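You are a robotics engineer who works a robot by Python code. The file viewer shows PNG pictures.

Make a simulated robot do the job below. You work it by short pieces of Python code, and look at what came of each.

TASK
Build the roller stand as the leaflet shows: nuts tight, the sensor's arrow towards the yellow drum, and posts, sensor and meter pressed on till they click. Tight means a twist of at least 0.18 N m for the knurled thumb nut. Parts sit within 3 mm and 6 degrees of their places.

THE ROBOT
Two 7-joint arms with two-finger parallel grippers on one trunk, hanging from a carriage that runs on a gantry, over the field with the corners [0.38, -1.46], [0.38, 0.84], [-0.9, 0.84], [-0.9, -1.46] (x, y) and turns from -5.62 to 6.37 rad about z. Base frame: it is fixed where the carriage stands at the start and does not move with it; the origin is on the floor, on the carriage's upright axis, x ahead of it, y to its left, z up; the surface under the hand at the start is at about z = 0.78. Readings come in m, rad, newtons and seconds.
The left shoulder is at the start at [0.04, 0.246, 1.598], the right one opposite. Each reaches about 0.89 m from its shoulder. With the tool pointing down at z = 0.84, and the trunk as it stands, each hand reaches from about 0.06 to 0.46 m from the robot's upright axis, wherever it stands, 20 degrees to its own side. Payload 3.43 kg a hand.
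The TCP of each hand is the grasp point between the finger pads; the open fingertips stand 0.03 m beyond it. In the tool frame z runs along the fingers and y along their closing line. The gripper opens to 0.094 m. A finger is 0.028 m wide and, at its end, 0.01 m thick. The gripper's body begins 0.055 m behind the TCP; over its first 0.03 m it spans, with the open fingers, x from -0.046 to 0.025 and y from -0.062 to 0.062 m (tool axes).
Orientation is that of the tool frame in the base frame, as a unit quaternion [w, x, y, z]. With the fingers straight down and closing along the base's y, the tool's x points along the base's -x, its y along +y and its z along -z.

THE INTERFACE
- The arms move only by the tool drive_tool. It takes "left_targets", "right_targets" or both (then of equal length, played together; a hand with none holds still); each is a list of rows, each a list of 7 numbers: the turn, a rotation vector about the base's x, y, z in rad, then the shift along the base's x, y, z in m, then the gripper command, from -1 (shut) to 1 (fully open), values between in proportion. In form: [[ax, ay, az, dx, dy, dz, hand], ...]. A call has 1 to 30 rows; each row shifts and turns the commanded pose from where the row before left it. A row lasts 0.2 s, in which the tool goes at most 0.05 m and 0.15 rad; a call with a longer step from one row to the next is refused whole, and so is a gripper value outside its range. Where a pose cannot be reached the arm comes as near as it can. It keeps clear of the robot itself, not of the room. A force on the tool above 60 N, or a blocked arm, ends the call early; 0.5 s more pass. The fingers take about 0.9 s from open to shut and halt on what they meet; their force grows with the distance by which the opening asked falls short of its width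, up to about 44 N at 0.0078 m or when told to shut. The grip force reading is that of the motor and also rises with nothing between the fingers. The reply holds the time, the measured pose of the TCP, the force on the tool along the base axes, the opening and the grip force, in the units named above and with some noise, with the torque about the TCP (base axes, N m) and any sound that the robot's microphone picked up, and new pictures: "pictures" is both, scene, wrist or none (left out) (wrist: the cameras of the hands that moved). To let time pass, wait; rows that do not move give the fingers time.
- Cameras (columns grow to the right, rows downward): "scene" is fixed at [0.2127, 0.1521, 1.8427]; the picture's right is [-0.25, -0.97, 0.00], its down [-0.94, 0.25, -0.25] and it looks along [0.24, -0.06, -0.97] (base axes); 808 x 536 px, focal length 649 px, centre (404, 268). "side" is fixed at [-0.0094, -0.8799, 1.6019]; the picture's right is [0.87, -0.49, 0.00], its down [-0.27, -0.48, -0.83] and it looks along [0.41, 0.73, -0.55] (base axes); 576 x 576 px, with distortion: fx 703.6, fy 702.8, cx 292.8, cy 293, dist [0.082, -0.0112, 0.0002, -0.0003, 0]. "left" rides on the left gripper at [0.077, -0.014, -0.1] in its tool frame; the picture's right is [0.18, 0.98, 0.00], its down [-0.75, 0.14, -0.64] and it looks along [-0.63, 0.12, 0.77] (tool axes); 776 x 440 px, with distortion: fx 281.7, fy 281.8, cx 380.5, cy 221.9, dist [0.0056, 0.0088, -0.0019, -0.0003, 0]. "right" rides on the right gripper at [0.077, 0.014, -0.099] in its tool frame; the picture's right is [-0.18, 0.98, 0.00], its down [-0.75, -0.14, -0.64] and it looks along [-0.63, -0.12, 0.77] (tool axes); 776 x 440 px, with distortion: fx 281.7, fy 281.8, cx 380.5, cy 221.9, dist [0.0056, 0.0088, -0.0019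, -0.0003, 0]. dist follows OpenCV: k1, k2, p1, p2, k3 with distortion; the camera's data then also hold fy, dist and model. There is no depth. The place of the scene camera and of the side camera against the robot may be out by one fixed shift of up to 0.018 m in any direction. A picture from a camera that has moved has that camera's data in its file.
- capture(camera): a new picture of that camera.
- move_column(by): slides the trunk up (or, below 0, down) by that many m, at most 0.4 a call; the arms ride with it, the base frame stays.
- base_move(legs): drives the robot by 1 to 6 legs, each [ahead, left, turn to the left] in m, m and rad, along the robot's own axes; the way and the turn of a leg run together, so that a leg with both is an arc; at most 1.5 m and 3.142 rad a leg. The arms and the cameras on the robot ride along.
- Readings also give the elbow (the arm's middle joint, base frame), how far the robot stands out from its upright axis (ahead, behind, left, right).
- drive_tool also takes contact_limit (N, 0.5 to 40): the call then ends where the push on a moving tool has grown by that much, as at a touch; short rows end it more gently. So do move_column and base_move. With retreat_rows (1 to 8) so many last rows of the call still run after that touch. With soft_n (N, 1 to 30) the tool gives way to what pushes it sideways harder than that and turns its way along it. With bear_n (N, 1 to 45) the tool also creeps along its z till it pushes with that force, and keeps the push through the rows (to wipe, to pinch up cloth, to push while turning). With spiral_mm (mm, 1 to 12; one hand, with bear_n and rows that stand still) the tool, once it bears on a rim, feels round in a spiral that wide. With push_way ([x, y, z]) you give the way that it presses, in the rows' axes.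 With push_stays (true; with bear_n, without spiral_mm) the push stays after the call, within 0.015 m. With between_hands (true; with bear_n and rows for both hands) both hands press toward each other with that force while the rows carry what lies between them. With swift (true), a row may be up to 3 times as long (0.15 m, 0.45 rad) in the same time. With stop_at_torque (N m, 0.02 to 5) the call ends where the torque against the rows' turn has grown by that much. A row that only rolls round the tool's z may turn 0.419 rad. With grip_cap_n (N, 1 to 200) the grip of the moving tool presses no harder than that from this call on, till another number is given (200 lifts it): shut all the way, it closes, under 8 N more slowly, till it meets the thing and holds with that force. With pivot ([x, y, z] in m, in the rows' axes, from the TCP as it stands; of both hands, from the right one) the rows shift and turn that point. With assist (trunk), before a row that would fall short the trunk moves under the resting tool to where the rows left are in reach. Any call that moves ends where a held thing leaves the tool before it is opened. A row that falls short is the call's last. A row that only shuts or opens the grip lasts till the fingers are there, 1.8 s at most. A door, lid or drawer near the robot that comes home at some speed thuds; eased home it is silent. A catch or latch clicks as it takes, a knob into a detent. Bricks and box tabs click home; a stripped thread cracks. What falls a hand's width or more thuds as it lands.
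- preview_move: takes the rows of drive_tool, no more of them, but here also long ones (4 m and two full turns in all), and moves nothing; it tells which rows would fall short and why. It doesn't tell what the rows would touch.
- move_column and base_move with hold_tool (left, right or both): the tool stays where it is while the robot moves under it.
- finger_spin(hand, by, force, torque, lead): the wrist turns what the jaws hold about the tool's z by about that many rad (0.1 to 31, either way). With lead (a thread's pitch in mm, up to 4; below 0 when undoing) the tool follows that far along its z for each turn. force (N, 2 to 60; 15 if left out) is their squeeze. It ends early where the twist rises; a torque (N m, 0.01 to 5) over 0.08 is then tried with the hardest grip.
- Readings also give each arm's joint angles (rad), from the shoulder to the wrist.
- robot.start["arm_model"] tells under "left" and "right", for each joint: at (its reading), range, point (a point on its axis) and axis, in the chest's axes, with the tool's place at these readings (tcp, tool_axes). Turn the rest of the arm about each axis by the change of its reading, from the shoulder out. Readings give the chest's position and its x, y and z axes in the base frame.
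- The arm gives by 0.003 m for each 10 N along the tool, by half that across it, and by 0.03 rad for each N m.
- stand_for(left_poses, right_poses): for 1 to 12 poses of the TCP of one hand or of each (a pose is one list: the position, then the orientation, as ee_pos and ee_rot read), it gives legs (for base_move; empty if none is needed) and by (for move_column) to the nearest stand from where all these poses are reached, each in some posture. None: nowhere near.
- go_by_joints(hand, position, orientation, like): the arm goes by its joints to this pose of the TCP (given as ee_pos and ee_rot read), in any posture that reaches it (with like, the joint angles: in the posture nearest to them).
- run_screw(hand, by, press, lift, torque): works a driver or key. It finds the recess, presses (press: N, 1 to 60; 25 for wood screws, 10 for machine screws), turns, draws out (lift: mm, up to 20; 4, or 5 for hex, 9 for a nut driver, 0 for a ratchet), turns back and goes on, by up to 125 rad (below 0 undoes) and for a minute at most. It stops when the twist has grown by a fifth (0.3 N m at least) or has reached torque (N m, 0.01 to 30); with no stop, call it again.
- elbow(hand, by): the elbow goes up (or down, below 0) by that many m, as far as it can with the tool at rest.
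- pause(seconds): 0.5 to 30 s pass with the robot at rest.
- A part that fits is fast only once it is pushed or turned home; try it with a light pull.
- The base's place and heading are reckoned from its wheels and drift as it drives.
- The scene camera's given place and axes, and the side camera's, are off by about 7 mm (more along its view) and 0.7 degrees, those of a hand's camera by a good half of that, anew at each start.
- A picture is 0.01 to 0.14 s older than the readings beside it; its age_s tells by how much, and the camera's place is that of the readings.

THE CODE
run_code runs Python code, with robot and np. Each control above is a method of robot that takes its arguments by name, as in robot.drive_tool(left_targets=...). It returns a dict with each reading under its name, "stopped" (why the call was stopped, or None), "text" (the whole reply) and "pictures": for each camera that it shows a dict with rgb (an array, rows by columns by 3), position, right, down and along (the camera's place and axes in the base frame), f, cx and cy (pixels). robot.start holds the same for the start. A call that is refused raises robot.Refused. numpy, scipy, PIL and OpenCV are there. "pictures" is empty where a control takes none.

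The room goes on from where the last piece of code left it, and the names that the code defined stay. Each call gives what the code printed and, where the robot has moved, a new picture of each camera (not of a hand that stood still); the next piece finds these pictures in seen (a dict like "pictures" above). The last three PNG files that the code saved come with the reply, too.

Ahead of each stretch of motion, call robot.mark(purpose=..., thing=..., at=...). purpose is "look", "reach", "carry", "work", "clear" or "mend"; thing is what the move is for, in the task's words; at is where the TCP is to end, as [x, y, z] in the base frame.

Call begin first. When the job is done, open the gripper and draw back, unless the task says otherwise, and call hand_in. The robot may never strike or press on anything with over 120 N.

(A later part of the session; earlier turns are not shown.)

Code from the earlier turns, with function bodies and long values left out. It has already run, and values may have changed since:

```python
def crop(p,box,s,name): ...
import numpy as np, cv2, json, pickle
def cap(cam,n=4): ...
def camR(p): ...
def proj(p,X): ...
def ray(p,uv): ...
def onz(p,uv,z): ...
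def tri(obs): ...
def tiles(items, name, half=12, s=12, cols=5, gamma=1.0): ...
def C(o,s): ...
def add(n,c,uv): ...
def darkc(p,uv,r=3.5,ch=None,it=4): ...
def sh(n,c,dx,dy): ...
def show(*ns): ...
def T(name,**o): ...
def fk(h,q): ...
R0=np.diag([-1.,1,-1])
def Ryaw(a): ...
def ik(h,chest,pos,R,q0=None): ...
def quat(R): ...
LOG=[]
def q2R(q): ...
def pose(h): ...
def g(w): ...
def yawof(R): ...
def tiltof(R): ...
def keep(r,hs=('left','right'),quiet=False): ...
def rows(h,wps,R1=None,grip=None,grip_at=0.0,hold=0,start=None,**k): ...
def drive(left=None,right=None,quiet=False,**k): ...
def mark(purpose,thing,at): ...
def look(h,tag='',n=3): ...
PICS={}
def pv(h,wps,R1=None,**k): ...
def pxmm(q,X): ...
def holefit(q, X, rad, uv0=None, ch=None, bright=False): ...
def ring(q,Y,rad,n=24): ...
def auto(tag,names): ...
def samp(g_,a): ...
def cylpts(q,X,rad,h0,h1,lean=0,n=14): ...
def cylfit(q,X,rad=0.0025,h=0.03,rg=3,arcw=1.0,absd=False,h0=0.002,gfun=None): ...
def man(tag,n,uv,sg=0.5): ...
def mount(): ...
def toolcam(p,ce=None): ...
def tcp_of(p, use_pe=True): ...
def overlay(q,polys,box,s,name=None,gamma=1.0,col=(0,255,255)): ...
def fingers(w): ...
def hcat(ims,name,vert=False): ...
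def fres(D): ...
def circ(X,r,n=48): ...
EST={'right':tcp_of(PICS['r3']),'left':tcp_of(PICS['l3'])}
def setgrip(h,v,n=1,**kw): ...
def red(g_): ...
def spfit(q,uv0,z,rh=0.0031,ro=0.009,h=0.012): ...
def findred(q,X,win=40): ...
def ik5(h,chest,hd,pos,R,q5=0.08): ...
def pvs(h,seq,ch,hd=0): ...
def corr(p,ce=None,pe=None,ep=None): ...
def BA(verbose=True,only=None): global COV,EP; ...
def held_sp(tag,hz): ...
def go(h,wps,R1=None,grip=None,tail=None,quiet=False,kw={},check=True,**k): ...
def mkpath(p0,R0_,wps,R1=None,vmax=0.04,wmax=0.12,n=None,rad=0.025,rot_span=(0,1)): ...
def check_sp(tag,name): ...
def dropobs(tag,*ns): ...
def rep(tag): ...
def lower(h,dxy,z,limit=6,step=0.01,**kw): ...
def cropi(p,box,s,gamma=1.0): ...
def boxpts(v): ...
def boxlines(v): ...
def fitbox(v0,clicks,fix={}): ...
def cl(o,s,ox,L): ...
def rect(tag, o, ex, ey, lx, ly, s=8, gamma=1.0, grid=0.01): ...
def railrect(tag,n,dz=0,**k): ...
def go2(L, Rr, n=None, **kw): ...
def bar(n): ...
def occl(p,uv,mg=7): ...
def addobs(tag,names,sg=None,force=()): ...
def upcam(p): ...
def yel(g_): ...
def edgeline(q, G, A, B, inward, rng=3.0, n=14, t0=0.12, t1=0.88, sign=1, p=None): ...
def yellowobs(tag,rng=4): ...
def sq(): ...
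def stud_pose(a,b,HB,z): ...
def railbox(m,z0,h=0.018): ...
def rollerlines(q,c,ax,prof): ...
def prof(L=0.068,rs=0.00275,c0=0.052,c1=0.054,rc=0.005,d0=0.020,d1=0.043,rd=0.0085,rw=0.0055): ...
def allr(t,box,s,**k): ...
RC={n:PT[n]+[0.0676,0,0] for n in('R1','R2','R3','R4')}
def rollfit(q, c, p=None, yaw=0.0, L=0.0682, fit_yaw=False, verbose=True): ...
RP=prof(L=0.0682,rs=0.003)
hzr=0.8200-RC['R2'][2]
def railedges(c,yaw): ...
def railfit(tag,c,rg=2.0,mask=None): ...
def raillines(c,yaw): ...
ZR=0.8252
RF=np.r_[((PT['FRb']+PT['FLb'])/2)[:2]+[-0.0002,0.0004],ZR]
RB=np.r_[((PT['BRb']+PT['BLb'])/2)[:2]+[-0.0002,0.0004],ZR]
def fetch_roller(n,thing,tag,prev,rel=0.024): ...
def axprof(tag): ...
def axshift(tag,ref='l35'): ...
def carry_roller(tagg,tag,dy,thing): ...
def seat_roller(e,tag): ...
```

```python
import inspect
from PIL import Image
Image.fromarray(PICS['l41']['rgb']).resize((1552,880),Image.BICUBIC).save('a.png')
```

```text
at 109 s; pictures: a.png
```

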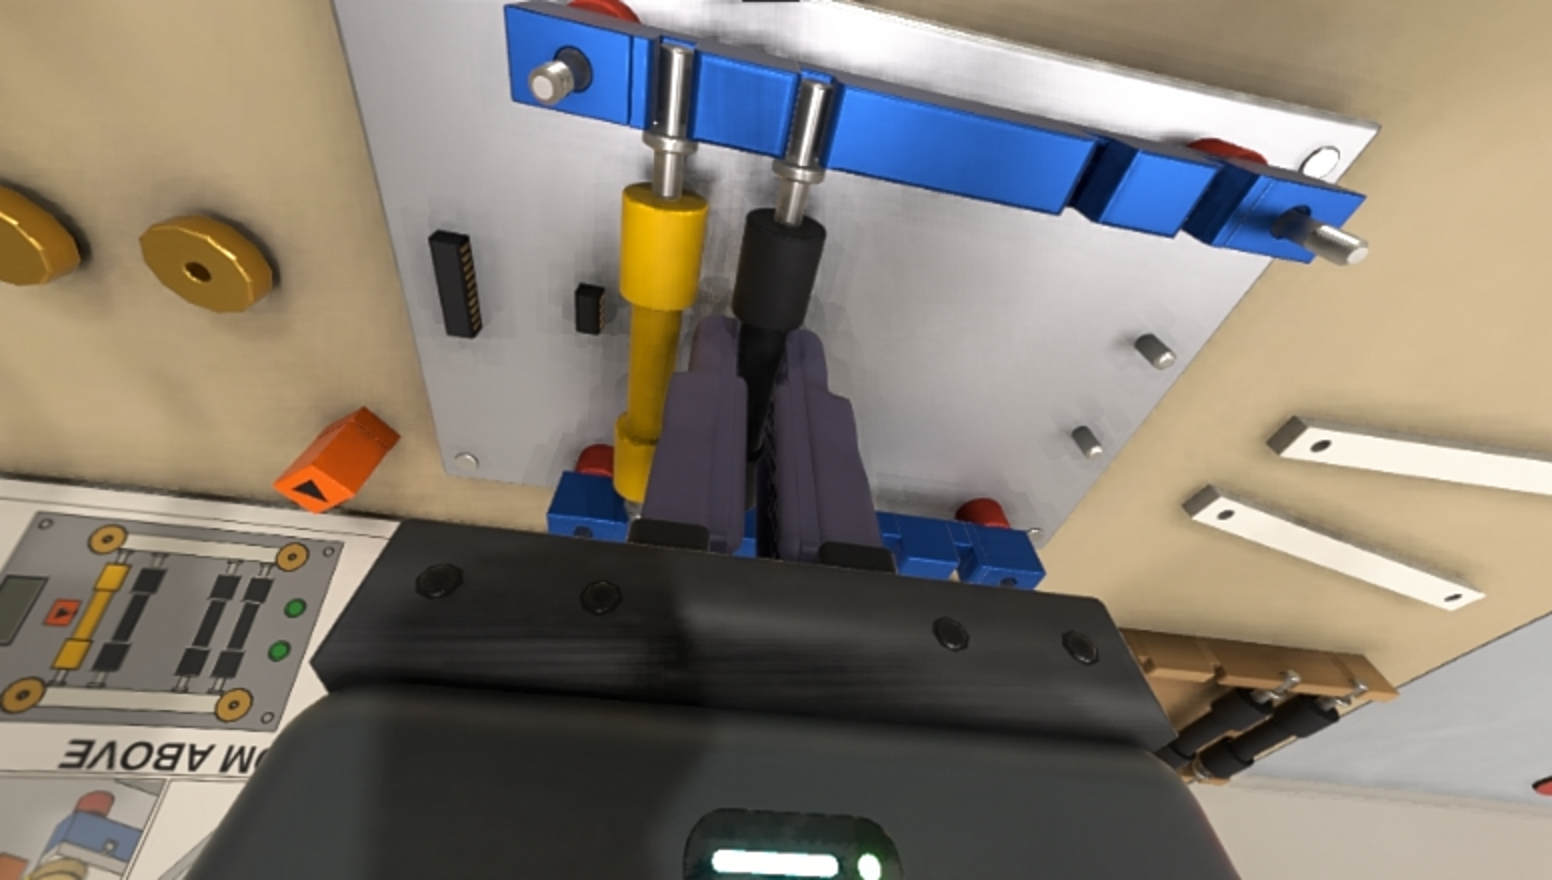

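```python
HR=fetch_roller('R3','black roller','l42','black roller',rel=0.0165)
```

```text
left t=110.5 [0.5153 0.091  0.8427] yaw 0.00 tilt [ 0.11 -0.11] F [0.3, 1.5, 0.6] M [0.03, -0.03, 0.0] w 0.0164 gf 0.1 q [-0.01  0.02 -0.86  1.64  0.1  -1.61  0.77]
  stopped: None | ['left_mean force: [0.05, 0.59, 0.31]', 'right_mean force: [0.01, -0.16, -0.13]', "left joints allow a turn about the tool's z of: [5.061, -3.316]", 'stops so far: 1, the hardest at 76 N'] chest [0.2187, 0.1317, 1.3892]
left t=114.8 [0.7256 0.4024 0.8449] yaw -0.00 tilt [ 0.   -0.11] F [-0.3, 1.0, 0.2] M [0.02, 0.01, 0.03] w 0.0245 gf 0.1 q [ 0.22  0.01  0.05  1.35  0.   -1.57 -0.05]
  stopped: None | ["left joints allow a turn about the tool's z of: [4.887, -3.665]", 'stops so far: 1, the hardest at 76 N'] chest [0.2186, 0.1315, 1.3892]
l42 tcp [0.7265 0.4031 0.8456] - cmd [ 0.9  1.8 -0.4] yaw -0.01 tilt [ 0.02 -0.1 ]
R3 [0.728  0.4021 0.7969] 0.32 [  1.5  -1.  -48.7]
left t=116.7 [0.7268 0.3997 0.8199] yaw -0.00 tilt [ 0.   -0.11] F [-0.3, 0.6, 0.2] M [0.04, 0.03, -0.03] w 0.0105 gf 44.1 q [ 0.24  0.01  0.05  1.26  0.   -1.5  -0.05]
  stopped: None | ["left joints allow a turn about the tool's z of: [5.585, -3.142]", 'stops so far: 1, the hardest at 76 N'] chest [0.2186, 0.1315, 1.3892]
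l42g tcp [0.7258 0.4004 0.8203] - cmd [-0.7 -0.3  0.3] yaw 0.09 tilt [-0.   -0.03]
held [ 0.0011 -0.     -0.0231] -0.05589832044320671
at 117 s; pictures: scene, left, side, a.png, b.png
```

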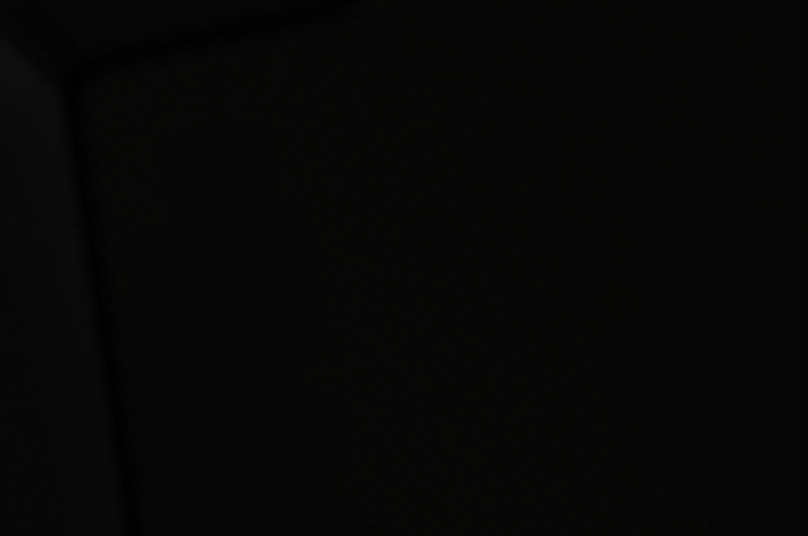

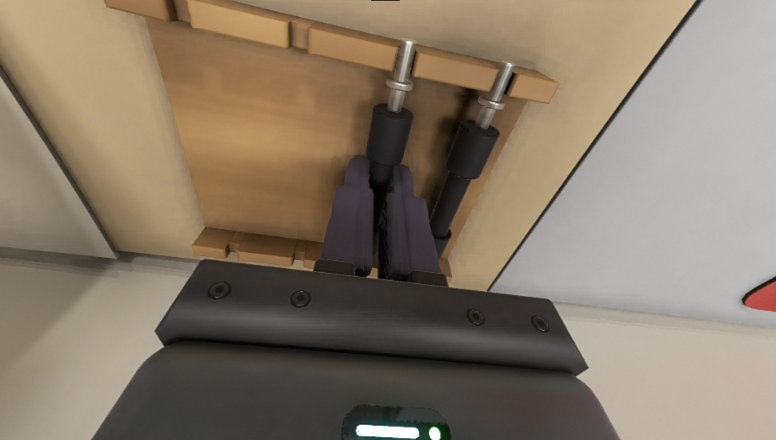

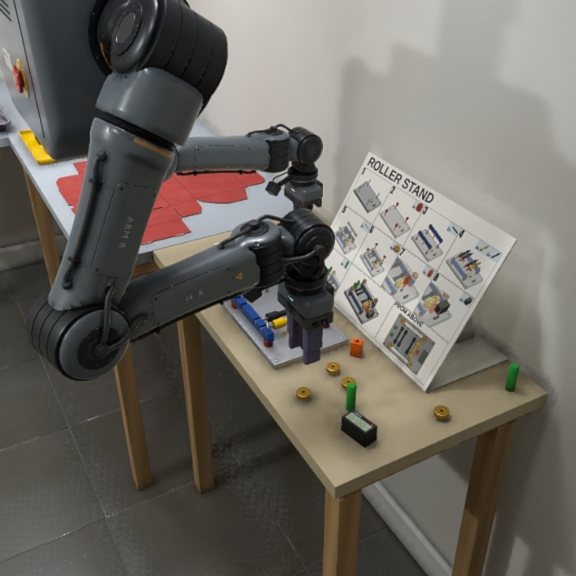

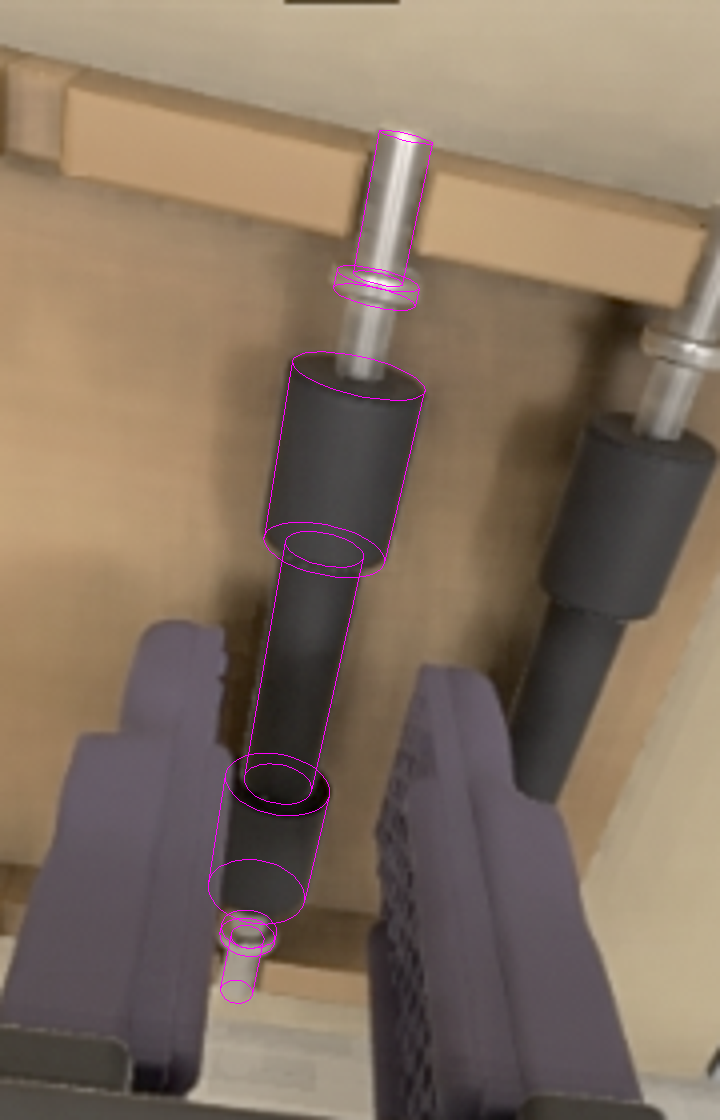

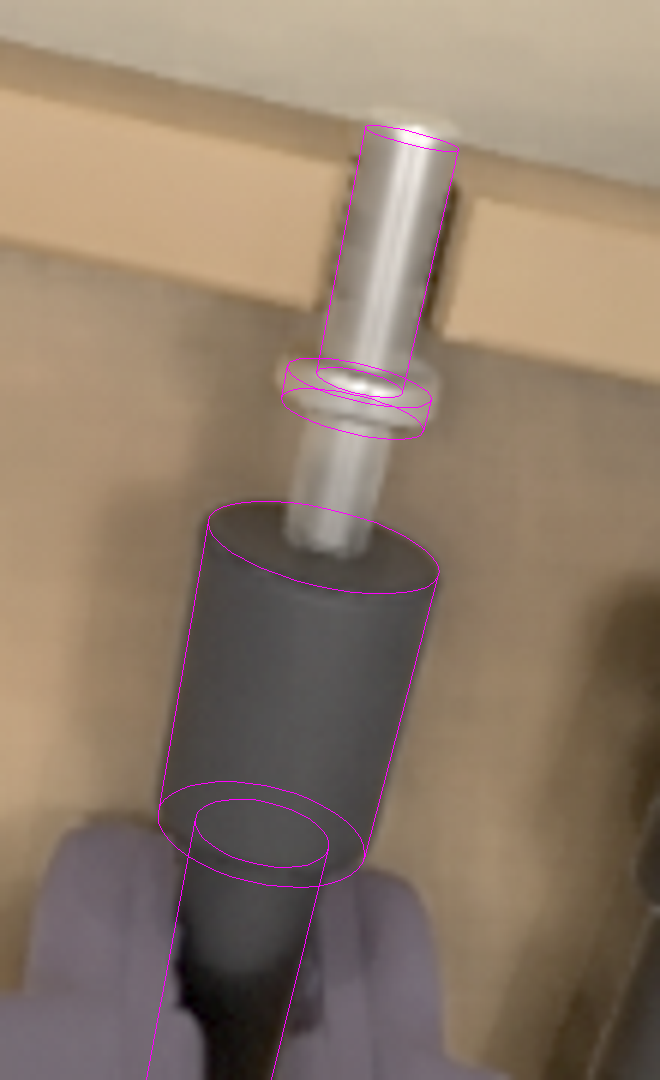

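```python
e=carry_roller('l42g','l43',0.029,'black roller')
```

```text
dx 0.00030000000000000003 0.9057955738215118 [0.5152    0.1495781 0.856    ]
left t=120.9 [0.5156 0.1502 0.8555] yaw -0.00 tilt [-0.11  0.  ] F [-0.1, -0.3, -0.1] M [0.02, -0.03, 0.0] w 0.0105 gf 44.3 q [-0.11  0.11 -0.75  1.8   0.09 -1.65  0.66]
  stopped: None | ["left joints allow a turn about the tool's z of: [4.712, -3.316]", 'stops so far: 1, the hardest at 76 N'] chest [0.2187, 0.1316, 1.3892]
left l43 n 6 rms 0.10 [-0.9 -1.2 -0.3 -0.7 -0.2  0. ] []
l43 tcp [0.5149 0.1502 0.8553] - cmd [-0.3  0.6 -0.7] yaw 0.01 tilt [-0.03 -0.  ]
rail [ 0.19 -0.74  0.  ] dx 0.00030000000000000003
to correct [ 0.08 -1.1 ]
at 121 s; pictures: scene, left, side, c.png
```

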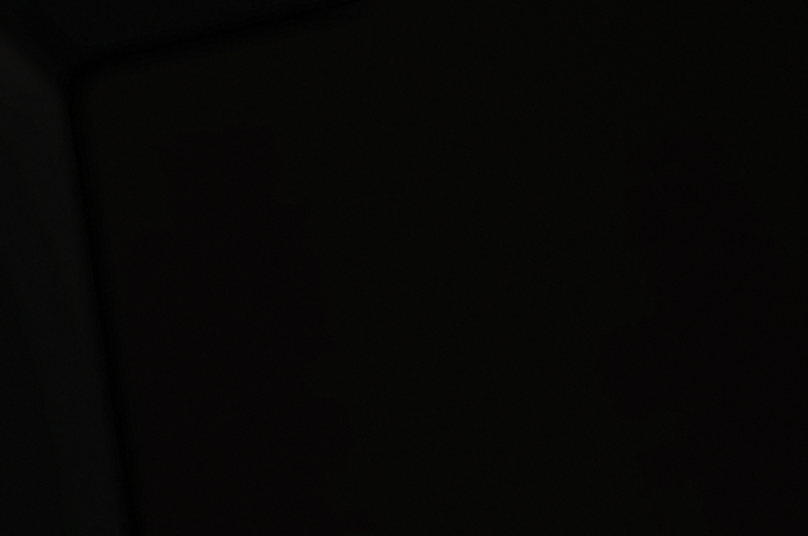

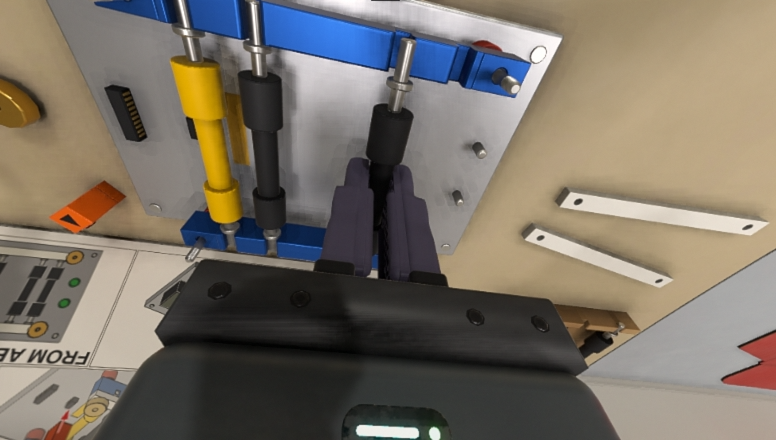

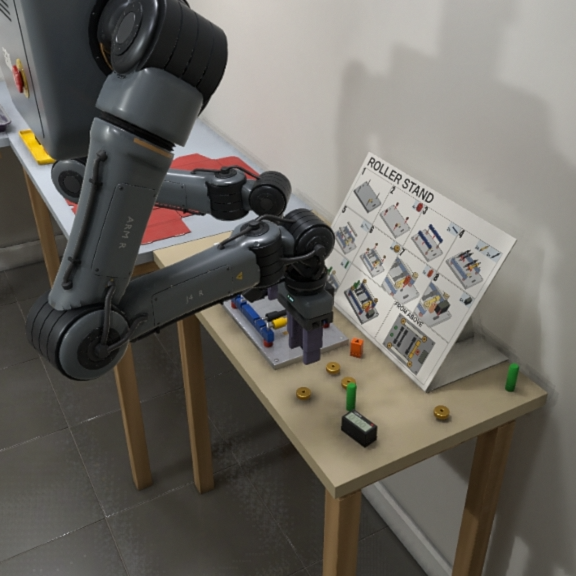

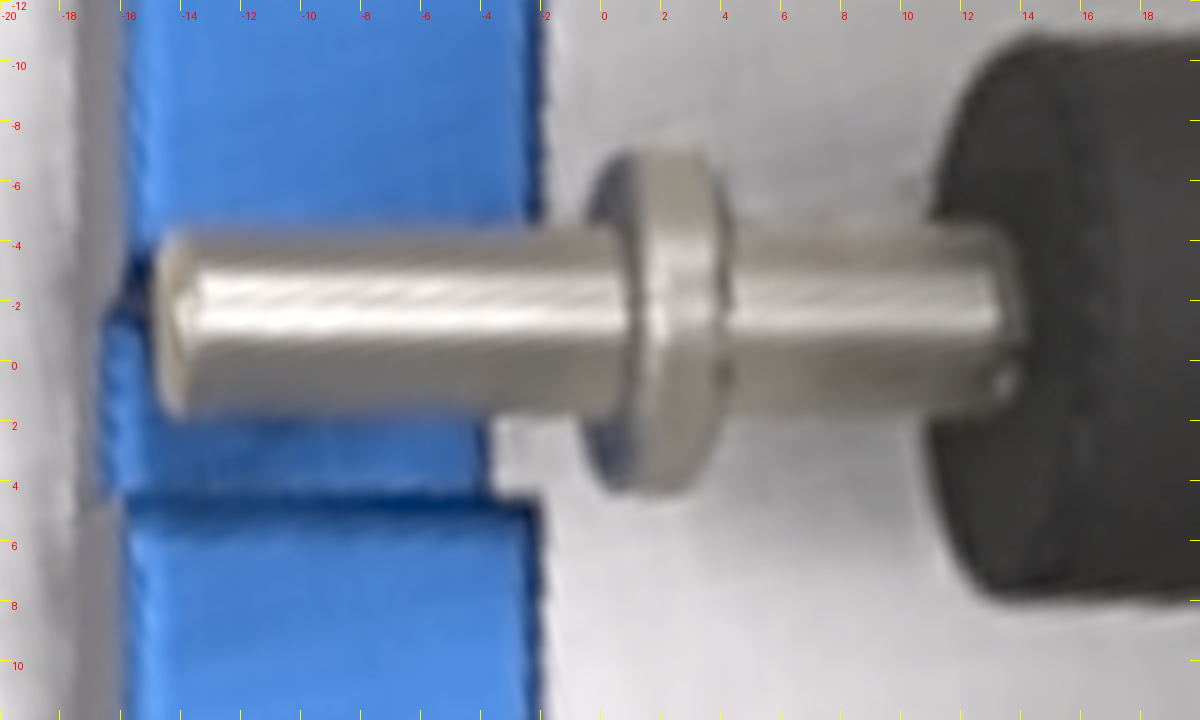

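```python
seat_roller(0.8*e,'l44')
```

```text
left t=122.2 [0.5157 0.1476 0.8501] yaw -0.00 tilt [ 0.   -0.11] F [-0.2, 0.2, -0.5] M [0.01, 0.0, 0.0] w 0.0105 gf 43.6 q [-0.1   0.11 -0.75  1.78  0.09 -1.63  0.66]
  stopped: stopped in row 4 (left hand): the force on the tool changed by as much as was asked; the commanded pose now lies on the row's line, as far along as the tool got | ["left joints allow a turn about the tool's z of: [4.712, -3.316]", 'stops so far: 1, the hardest at 76 N', "stopped in row 4 (left hand): the force on the tool changed by as much as was asked; the commanded pose now lies on the row's line, as far along as the tool got"] chest [0.2187, 0.1315, 1.3892]
left l44 n 6 rms 0.08 [-0.2 -0.2 -2.1 -0.3 -0.2  0.3] []
l44 tcp [0.5151 0.149  0.8505] - cmd [-0.2  0.3  0.4] yaw 0.05 tilt [-0.01 -0.06]
at 122 s; pictures: scene, left, side, c.png
```

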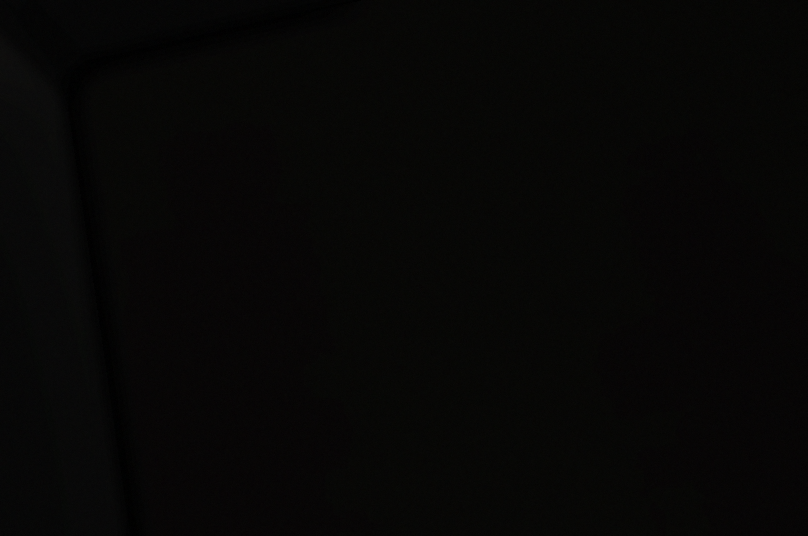

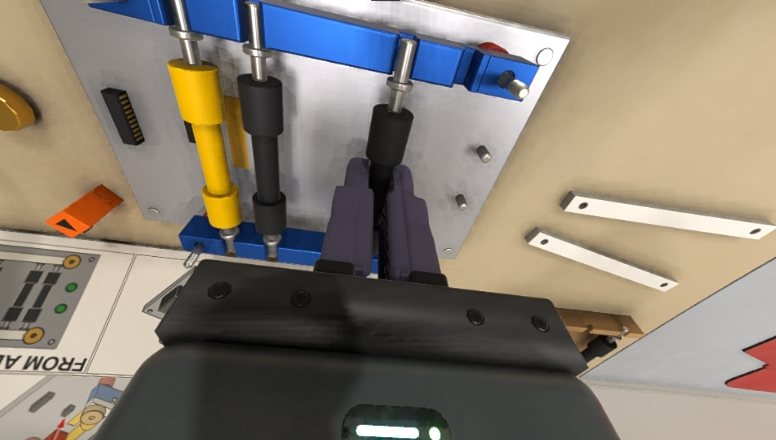

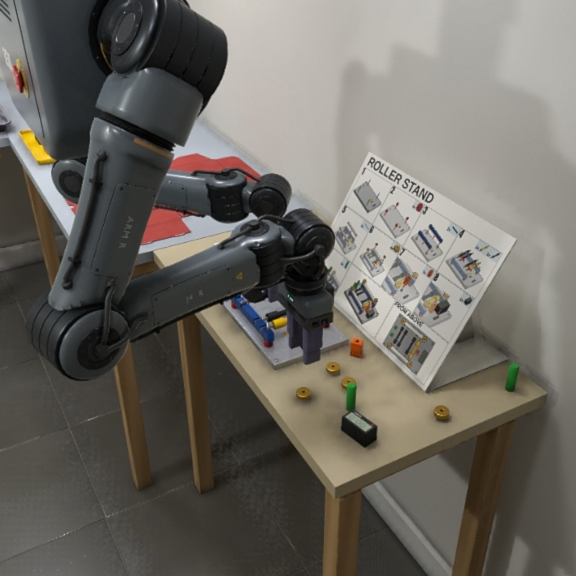

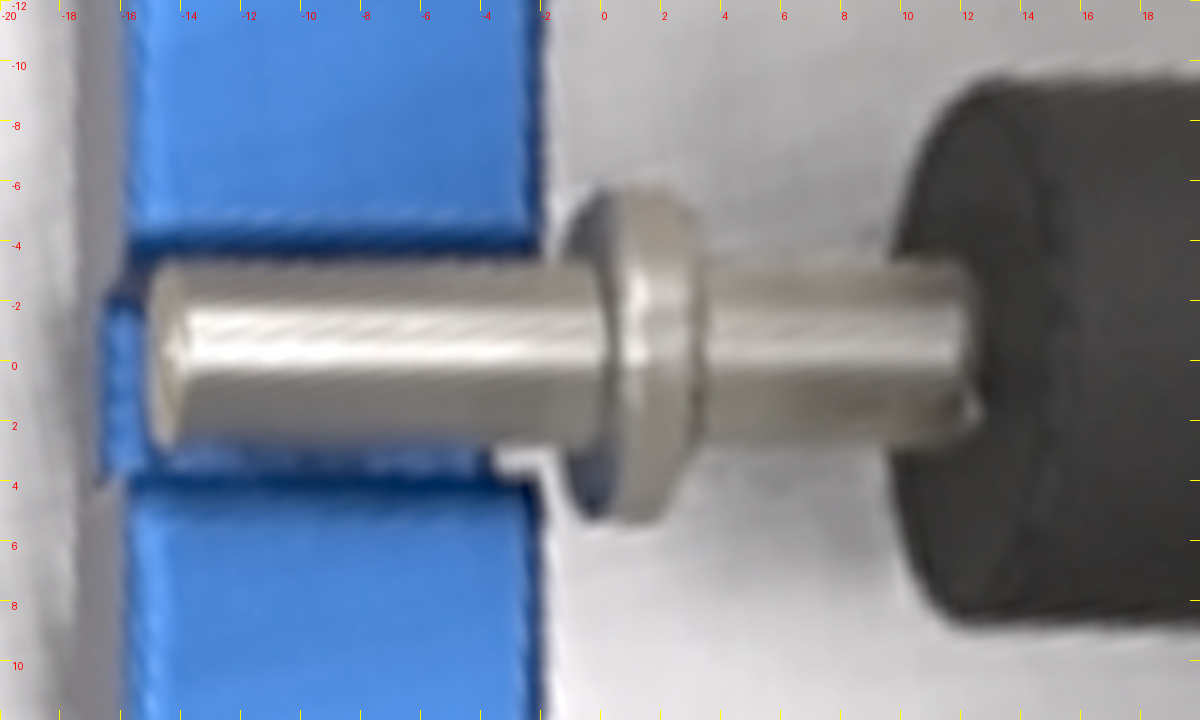

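```python
p=look('right','r44',n=6); s=look('side','sd44')
q=corr(p)
print(proj(q,[[0.570,0.149,0.825],[0.46,0.149,0.825]]))
cropi(p,(560,40,776,290),5,gamma=0.7).save('a.png')
ims=[rect(t,[0.462,y,ZR],[1,0,0],[0,-1,0],0.02,0.010,30,gamma=0.7,grid=0.002) for t,y in (('l44',0.149),('l41',0.0916))]
hcat(ims,'b.png',vert=True)
cropi(PICS['l44'],(170,190,470,290),5,gamma=0.7).save('c.png')
print([ (l['clock'],l['left_wrist_force'],l['left_moment']) for l in LOG[-3:]])
```

```text
[[705.39020508 225.38146344]
 [830.50823464  72.32558479]]
[(116.7, [-0.3, 0.6, 0.2], [0.04, 0.03, -0.03]), (120.9, [-0.1, -0.3, -0.1], [0.02, -0.03, 0.0]), (122.2, [-0.2, 0.2, -0.5], [0.01, 0.0, 0.0])]
at 122 s; pictures: a.png, b.png, c.png
```

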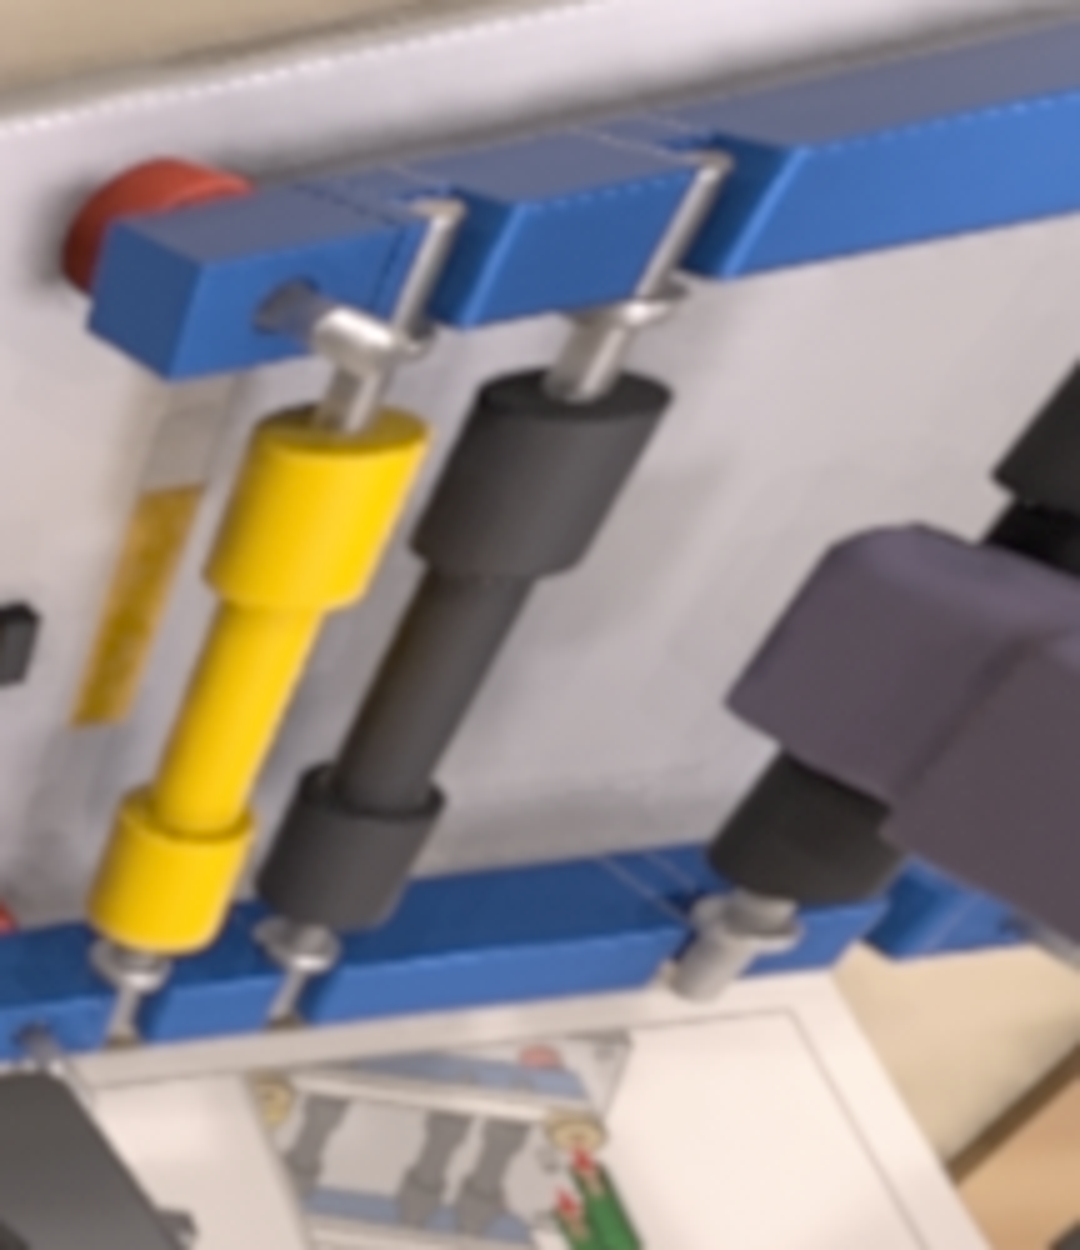

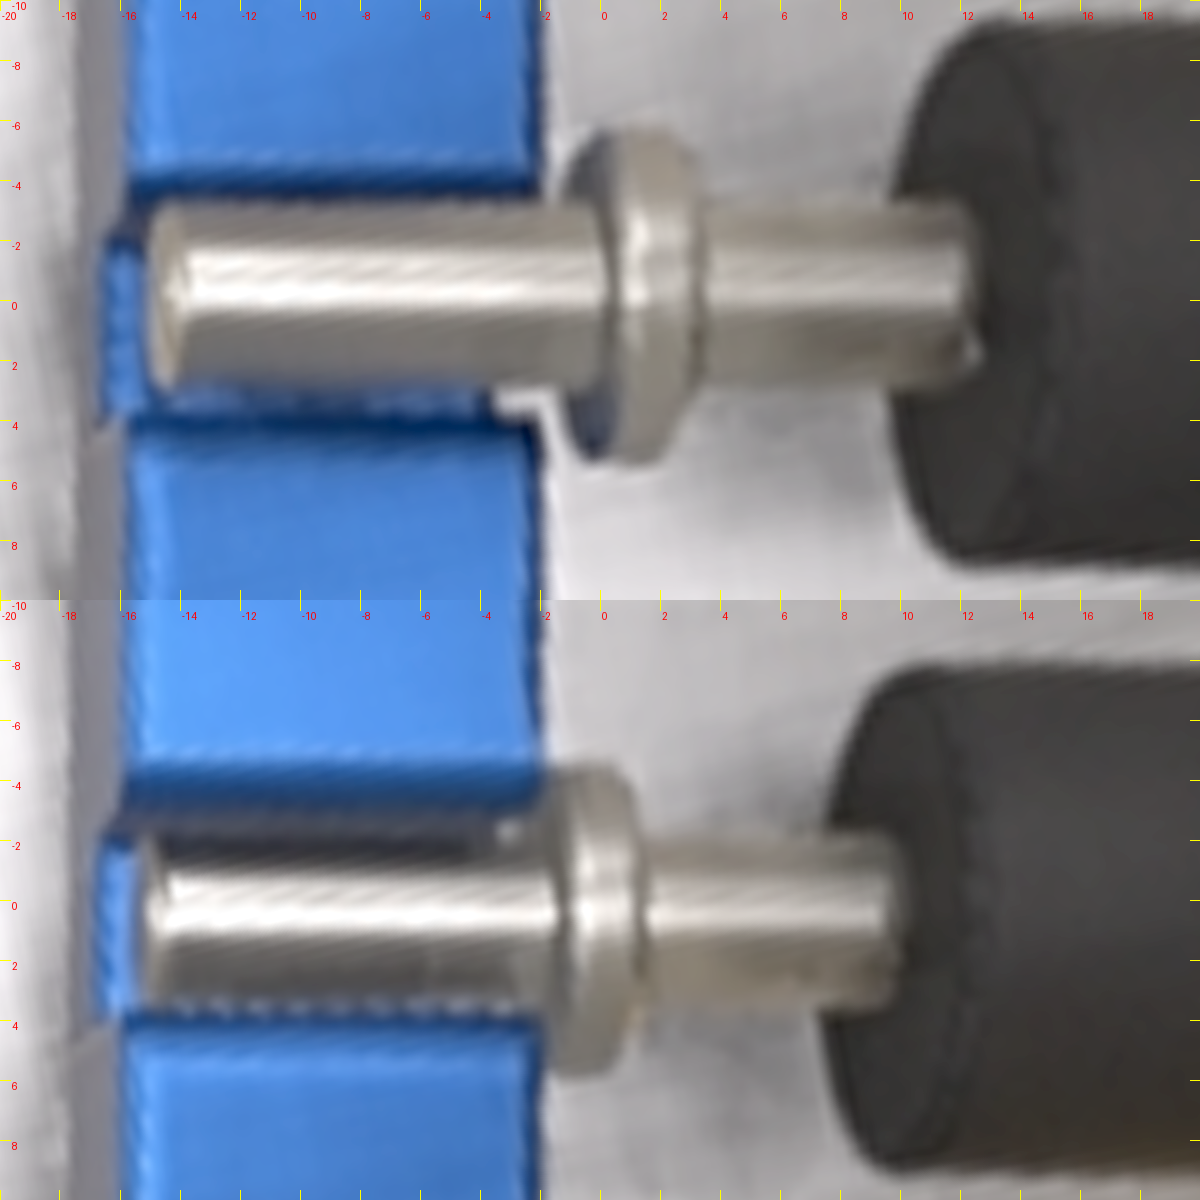

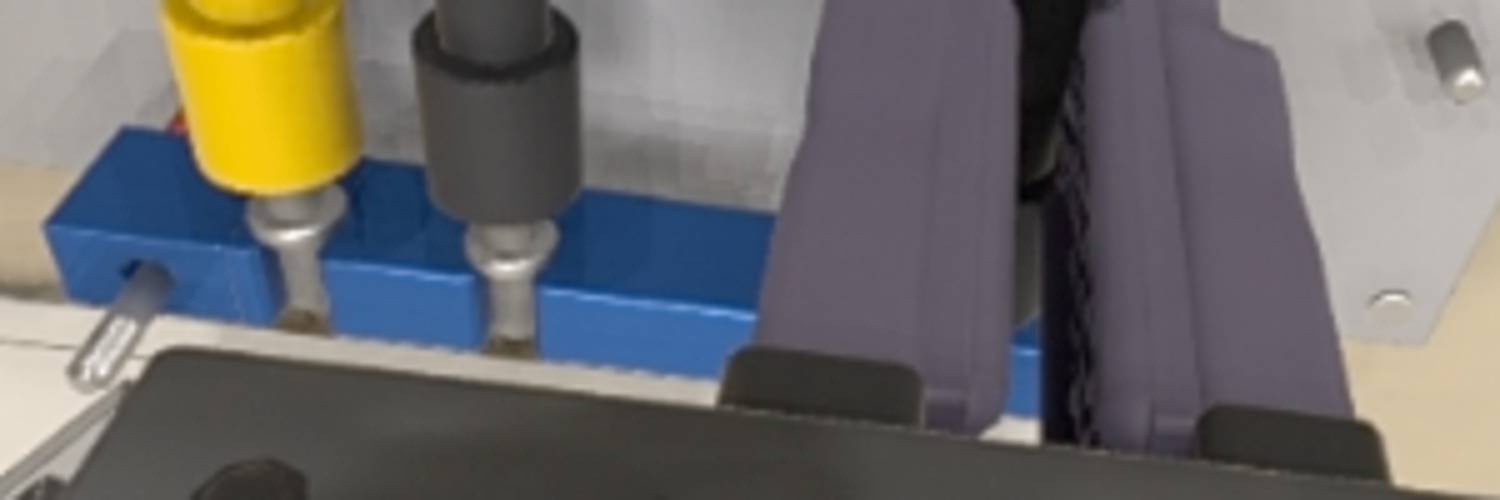

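```python
print(RP); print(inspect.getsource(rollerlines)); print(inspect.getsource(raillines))
addobs('r44',['n1','n2','pFb','pBb']); 
try: yellowobs('r44')
except Exception as ex: print(ex)
BA(only=['r44']); q=corr(PICS['r44'])
cy=(RF[1]+RB[1])/2
L=rollerlines(q,np.array([0.5154,0.149,0.8274]),[1,0,0],RP)+rollerlines(q,np.array([0.5153,cy-0.029,0.8194]),[1,0,0],RP)
ims=[overlay(q,L+raillines(RB),(600,195,750,260),10,gamma=0.7,col=(255,0,255)),cropi(PICS['r44'],(600,195,750,260),10,gamma=0.7)]
hcat(ims,'a.png',vert=True)
rect('r44',[0.570,0.120,ZR],[0,-1,0],[-1,0,0],0.07,0.02,11,gamma=0.7,grid=0.005).save('b.png')
rect('l44',[0.570,0.100,ZR],[0,-1,0],[-1,0,0],0.07,0.02,11,gamma=0.7,grid=0.005).save('c.png')
```

```text
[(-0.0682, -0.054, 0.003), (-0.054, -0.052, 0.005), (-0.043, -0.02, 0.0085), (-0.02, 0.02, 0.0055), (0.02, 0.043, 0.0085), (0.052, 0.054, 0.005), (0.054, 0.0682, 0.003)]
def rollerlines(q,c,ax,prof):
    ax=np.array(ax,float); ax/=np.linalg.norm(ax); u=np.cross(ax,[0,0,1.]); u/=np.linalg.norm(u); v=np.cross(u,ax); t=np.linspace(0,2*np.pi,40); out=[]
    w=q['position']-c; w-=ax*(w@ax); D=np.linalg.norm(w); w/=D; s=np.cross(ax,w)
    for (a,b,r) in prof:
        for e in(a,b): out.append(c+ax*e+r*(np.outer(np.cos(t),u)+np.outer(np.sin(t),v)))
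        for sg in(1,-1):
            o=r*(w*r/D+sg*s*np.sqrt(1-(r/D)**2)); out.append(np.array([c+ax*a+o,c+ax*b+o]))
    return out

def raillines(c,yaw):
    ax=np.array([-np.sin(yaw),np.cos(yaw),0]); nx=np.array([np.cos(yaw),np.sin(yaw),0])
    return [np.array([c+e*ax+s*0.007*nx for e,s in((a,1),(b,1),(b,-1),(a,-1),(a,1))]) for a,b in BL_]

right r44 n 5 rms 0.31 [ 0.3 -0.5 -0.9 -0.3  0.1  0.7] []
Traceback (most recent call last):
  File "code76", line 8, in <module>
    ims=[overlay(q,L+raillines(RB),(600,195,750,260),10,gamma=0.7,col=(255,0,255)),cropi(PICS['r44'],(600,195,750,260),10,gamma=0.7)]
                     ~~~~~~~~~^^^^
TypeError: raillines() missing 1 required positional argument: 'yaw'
at 122 s; pictures: none, as the robot has not moved
```

```python
ims=[overlay(q,L+raillines(RB,0),(600,195,750,260),10,gamma=0.7,col=(255,0,255)),cropi(PICS['r44'],(600,195,750,260),10,gamma=0.7)]
hcat(ims,'a.png',vert=True)
rect('r44',[0.570,0.120,ZR],[0,-1,0],[-1,0,0],0.07,0.02,11,gamma=0.7,grid=0.005).save('b.png')
rect('l44',[0.570,0.100,ZR],[0,-1,0],[-1,0,0],0.07,0.02,11,gamma=0.7,grid=0.005).save('c.png')
```

```text
at 122 s; pictures: a.png, b.png, c.png
```

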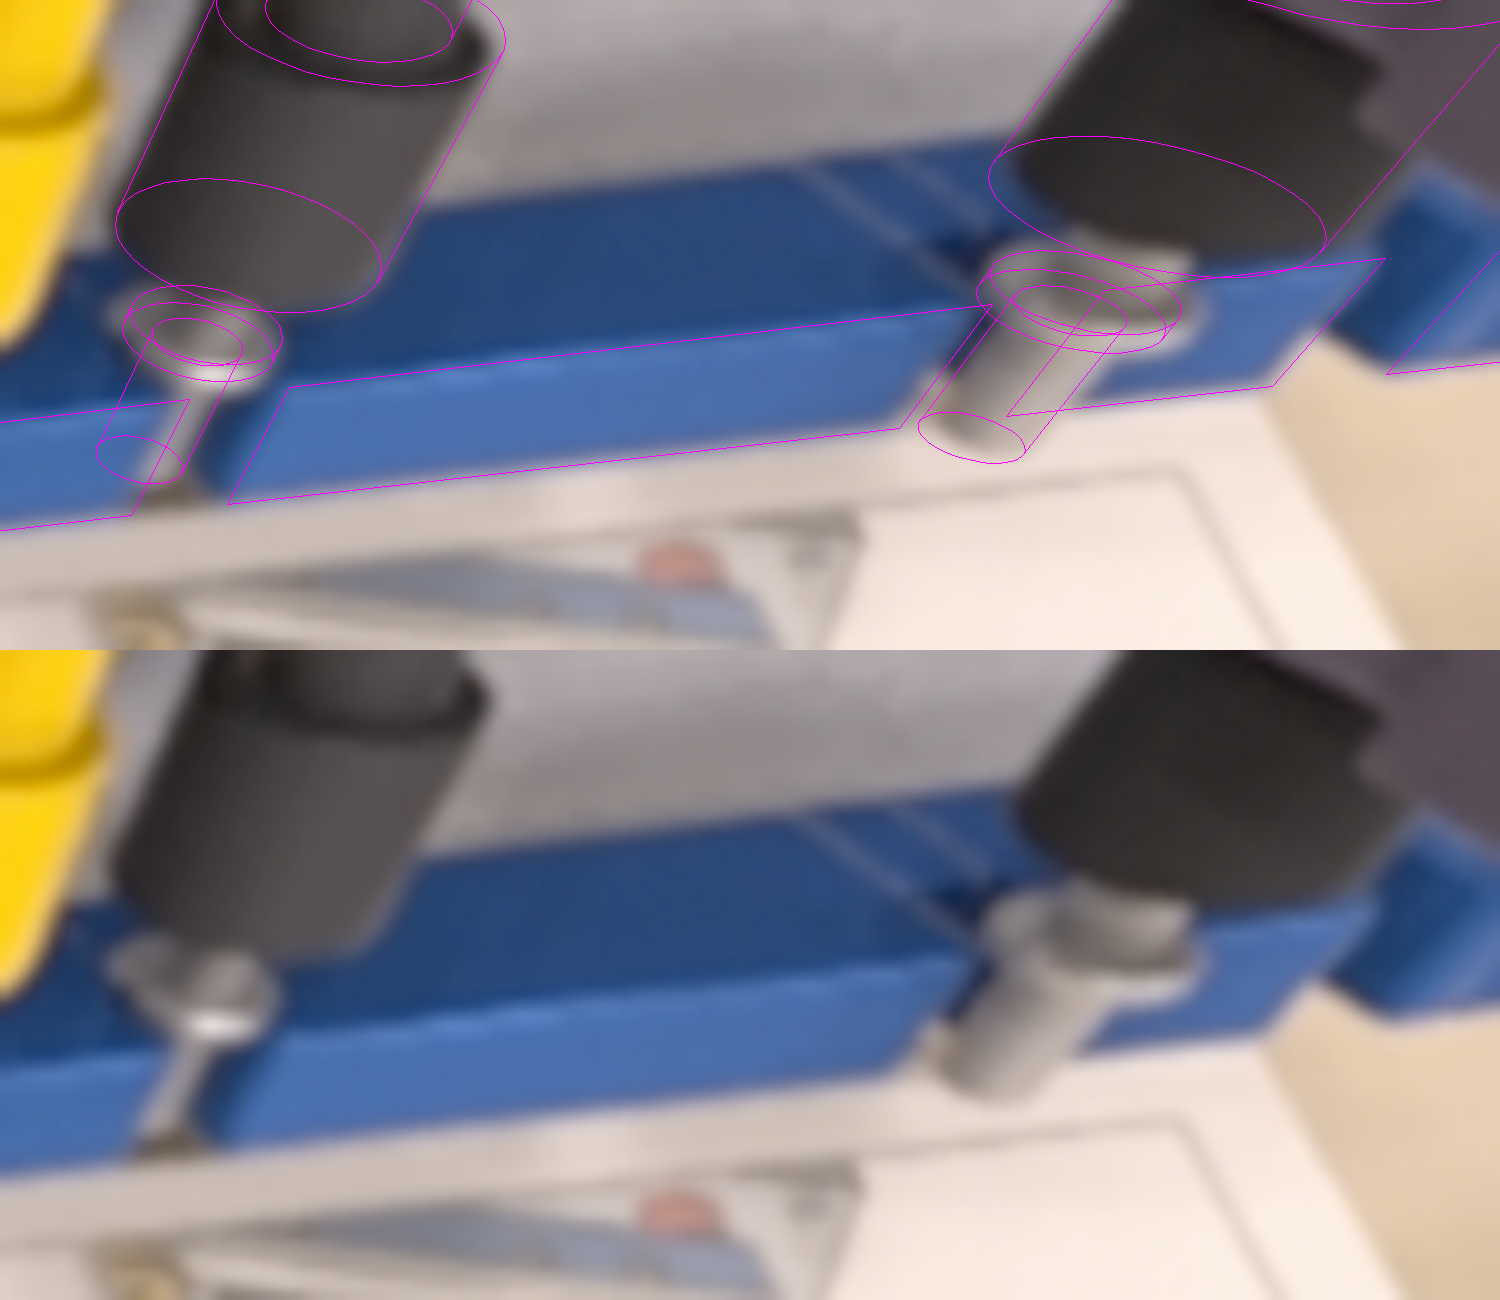

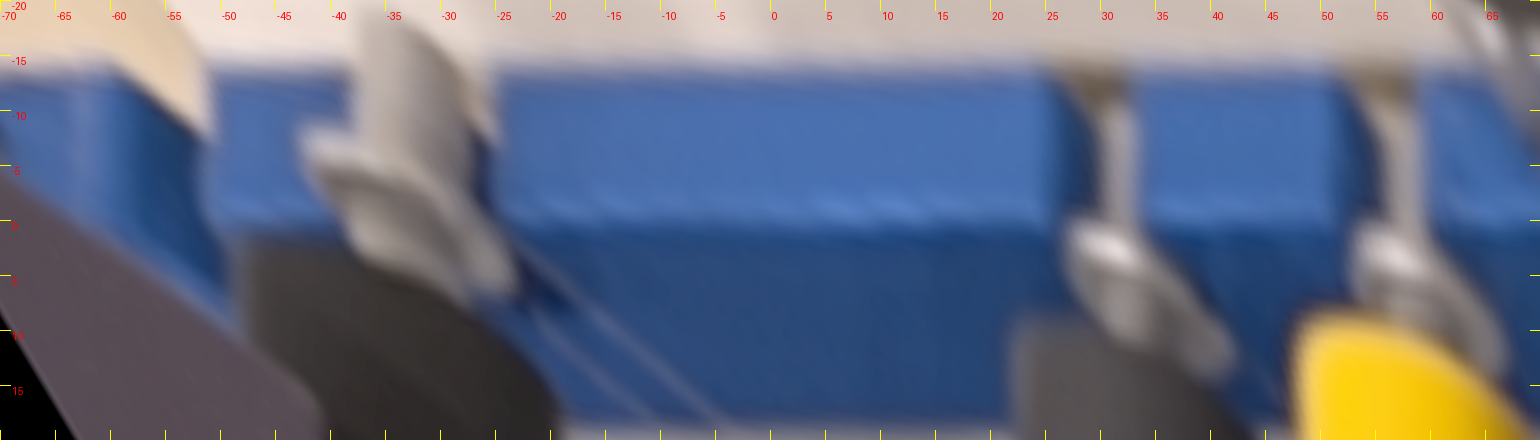

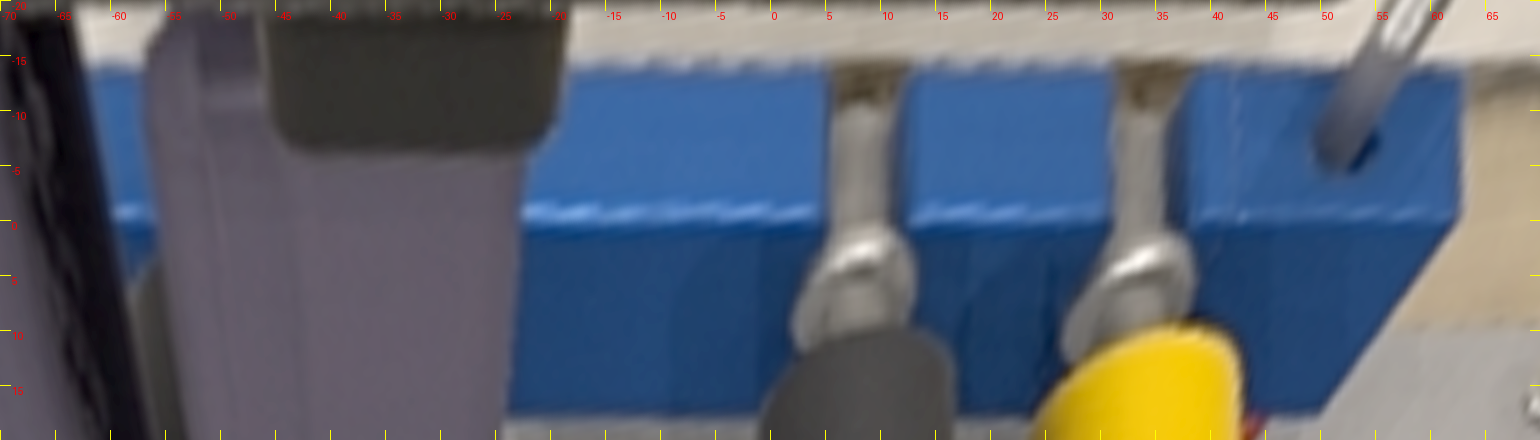

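```python
p0=EST['left'][0]; dz=p0[2]-0.8419
r=drive(left=[[0,0,0,-0.0006,-0.0002,0.0,-1],[0,0,0,0,0,-0.002,-1],[0,0,0,0,0,-(dz-0.002)/2,-1],[0,0,0,0,0,-(dz-0.002)/2,-1]],contact_limit=6)
EST['left']=(np.array([p0[0]-0.0006,p0[1]-0.0002,0.8419 if r['stopped'] is None else pose('left')[0][2]]),R0)
tag='l45'
p=look('left',tag); addobs(tag,['n1','n2','w1R','w2R','w1L','w2L','pFb','pBb']); BA(only=[tag]); tp,Rt=rep(tag)
rect(tag,[0.462,tp[1],ZR],[1,0,0],[0,-1,0],0.02,0.012,30,gamma=0.7,grid=0.002).save('c.png')
p=look('right','r45'); cropi(p,(600,195,750,260),10,gamma=0.7).save('a.png')
```

```text
left t=123.4 [0.5153 0.15   0.8437] yaw -0.00 tilt [0. 0.] F [0.3, -0.1, -0.1] M [0.01, -0.03, 0.0] w 0.0105 gf 43.4 q [-0.11  0.1  -0.75  1.76  0.09 -1.61  0.66]
  stopped: None | ["left joints allow a turn about the tool's z of: [4.712, -3.316]", 'stops so far: 1, the hardest at 76 N'] chest [0.2187, 0.1316, 1.3892]
left l45 n 6 rms 0.06 [-0.8  0.2  1.1 -0.  -0.2 -0.2] []
l45 tcp [0.5142 0.1489 0.843 ] - cmd [-0.5  0.4  1.1] yaw -0.02 tilt [-0.02  0.01]
at 123 s; pictures: scene, left, side, c.png, a.png
```

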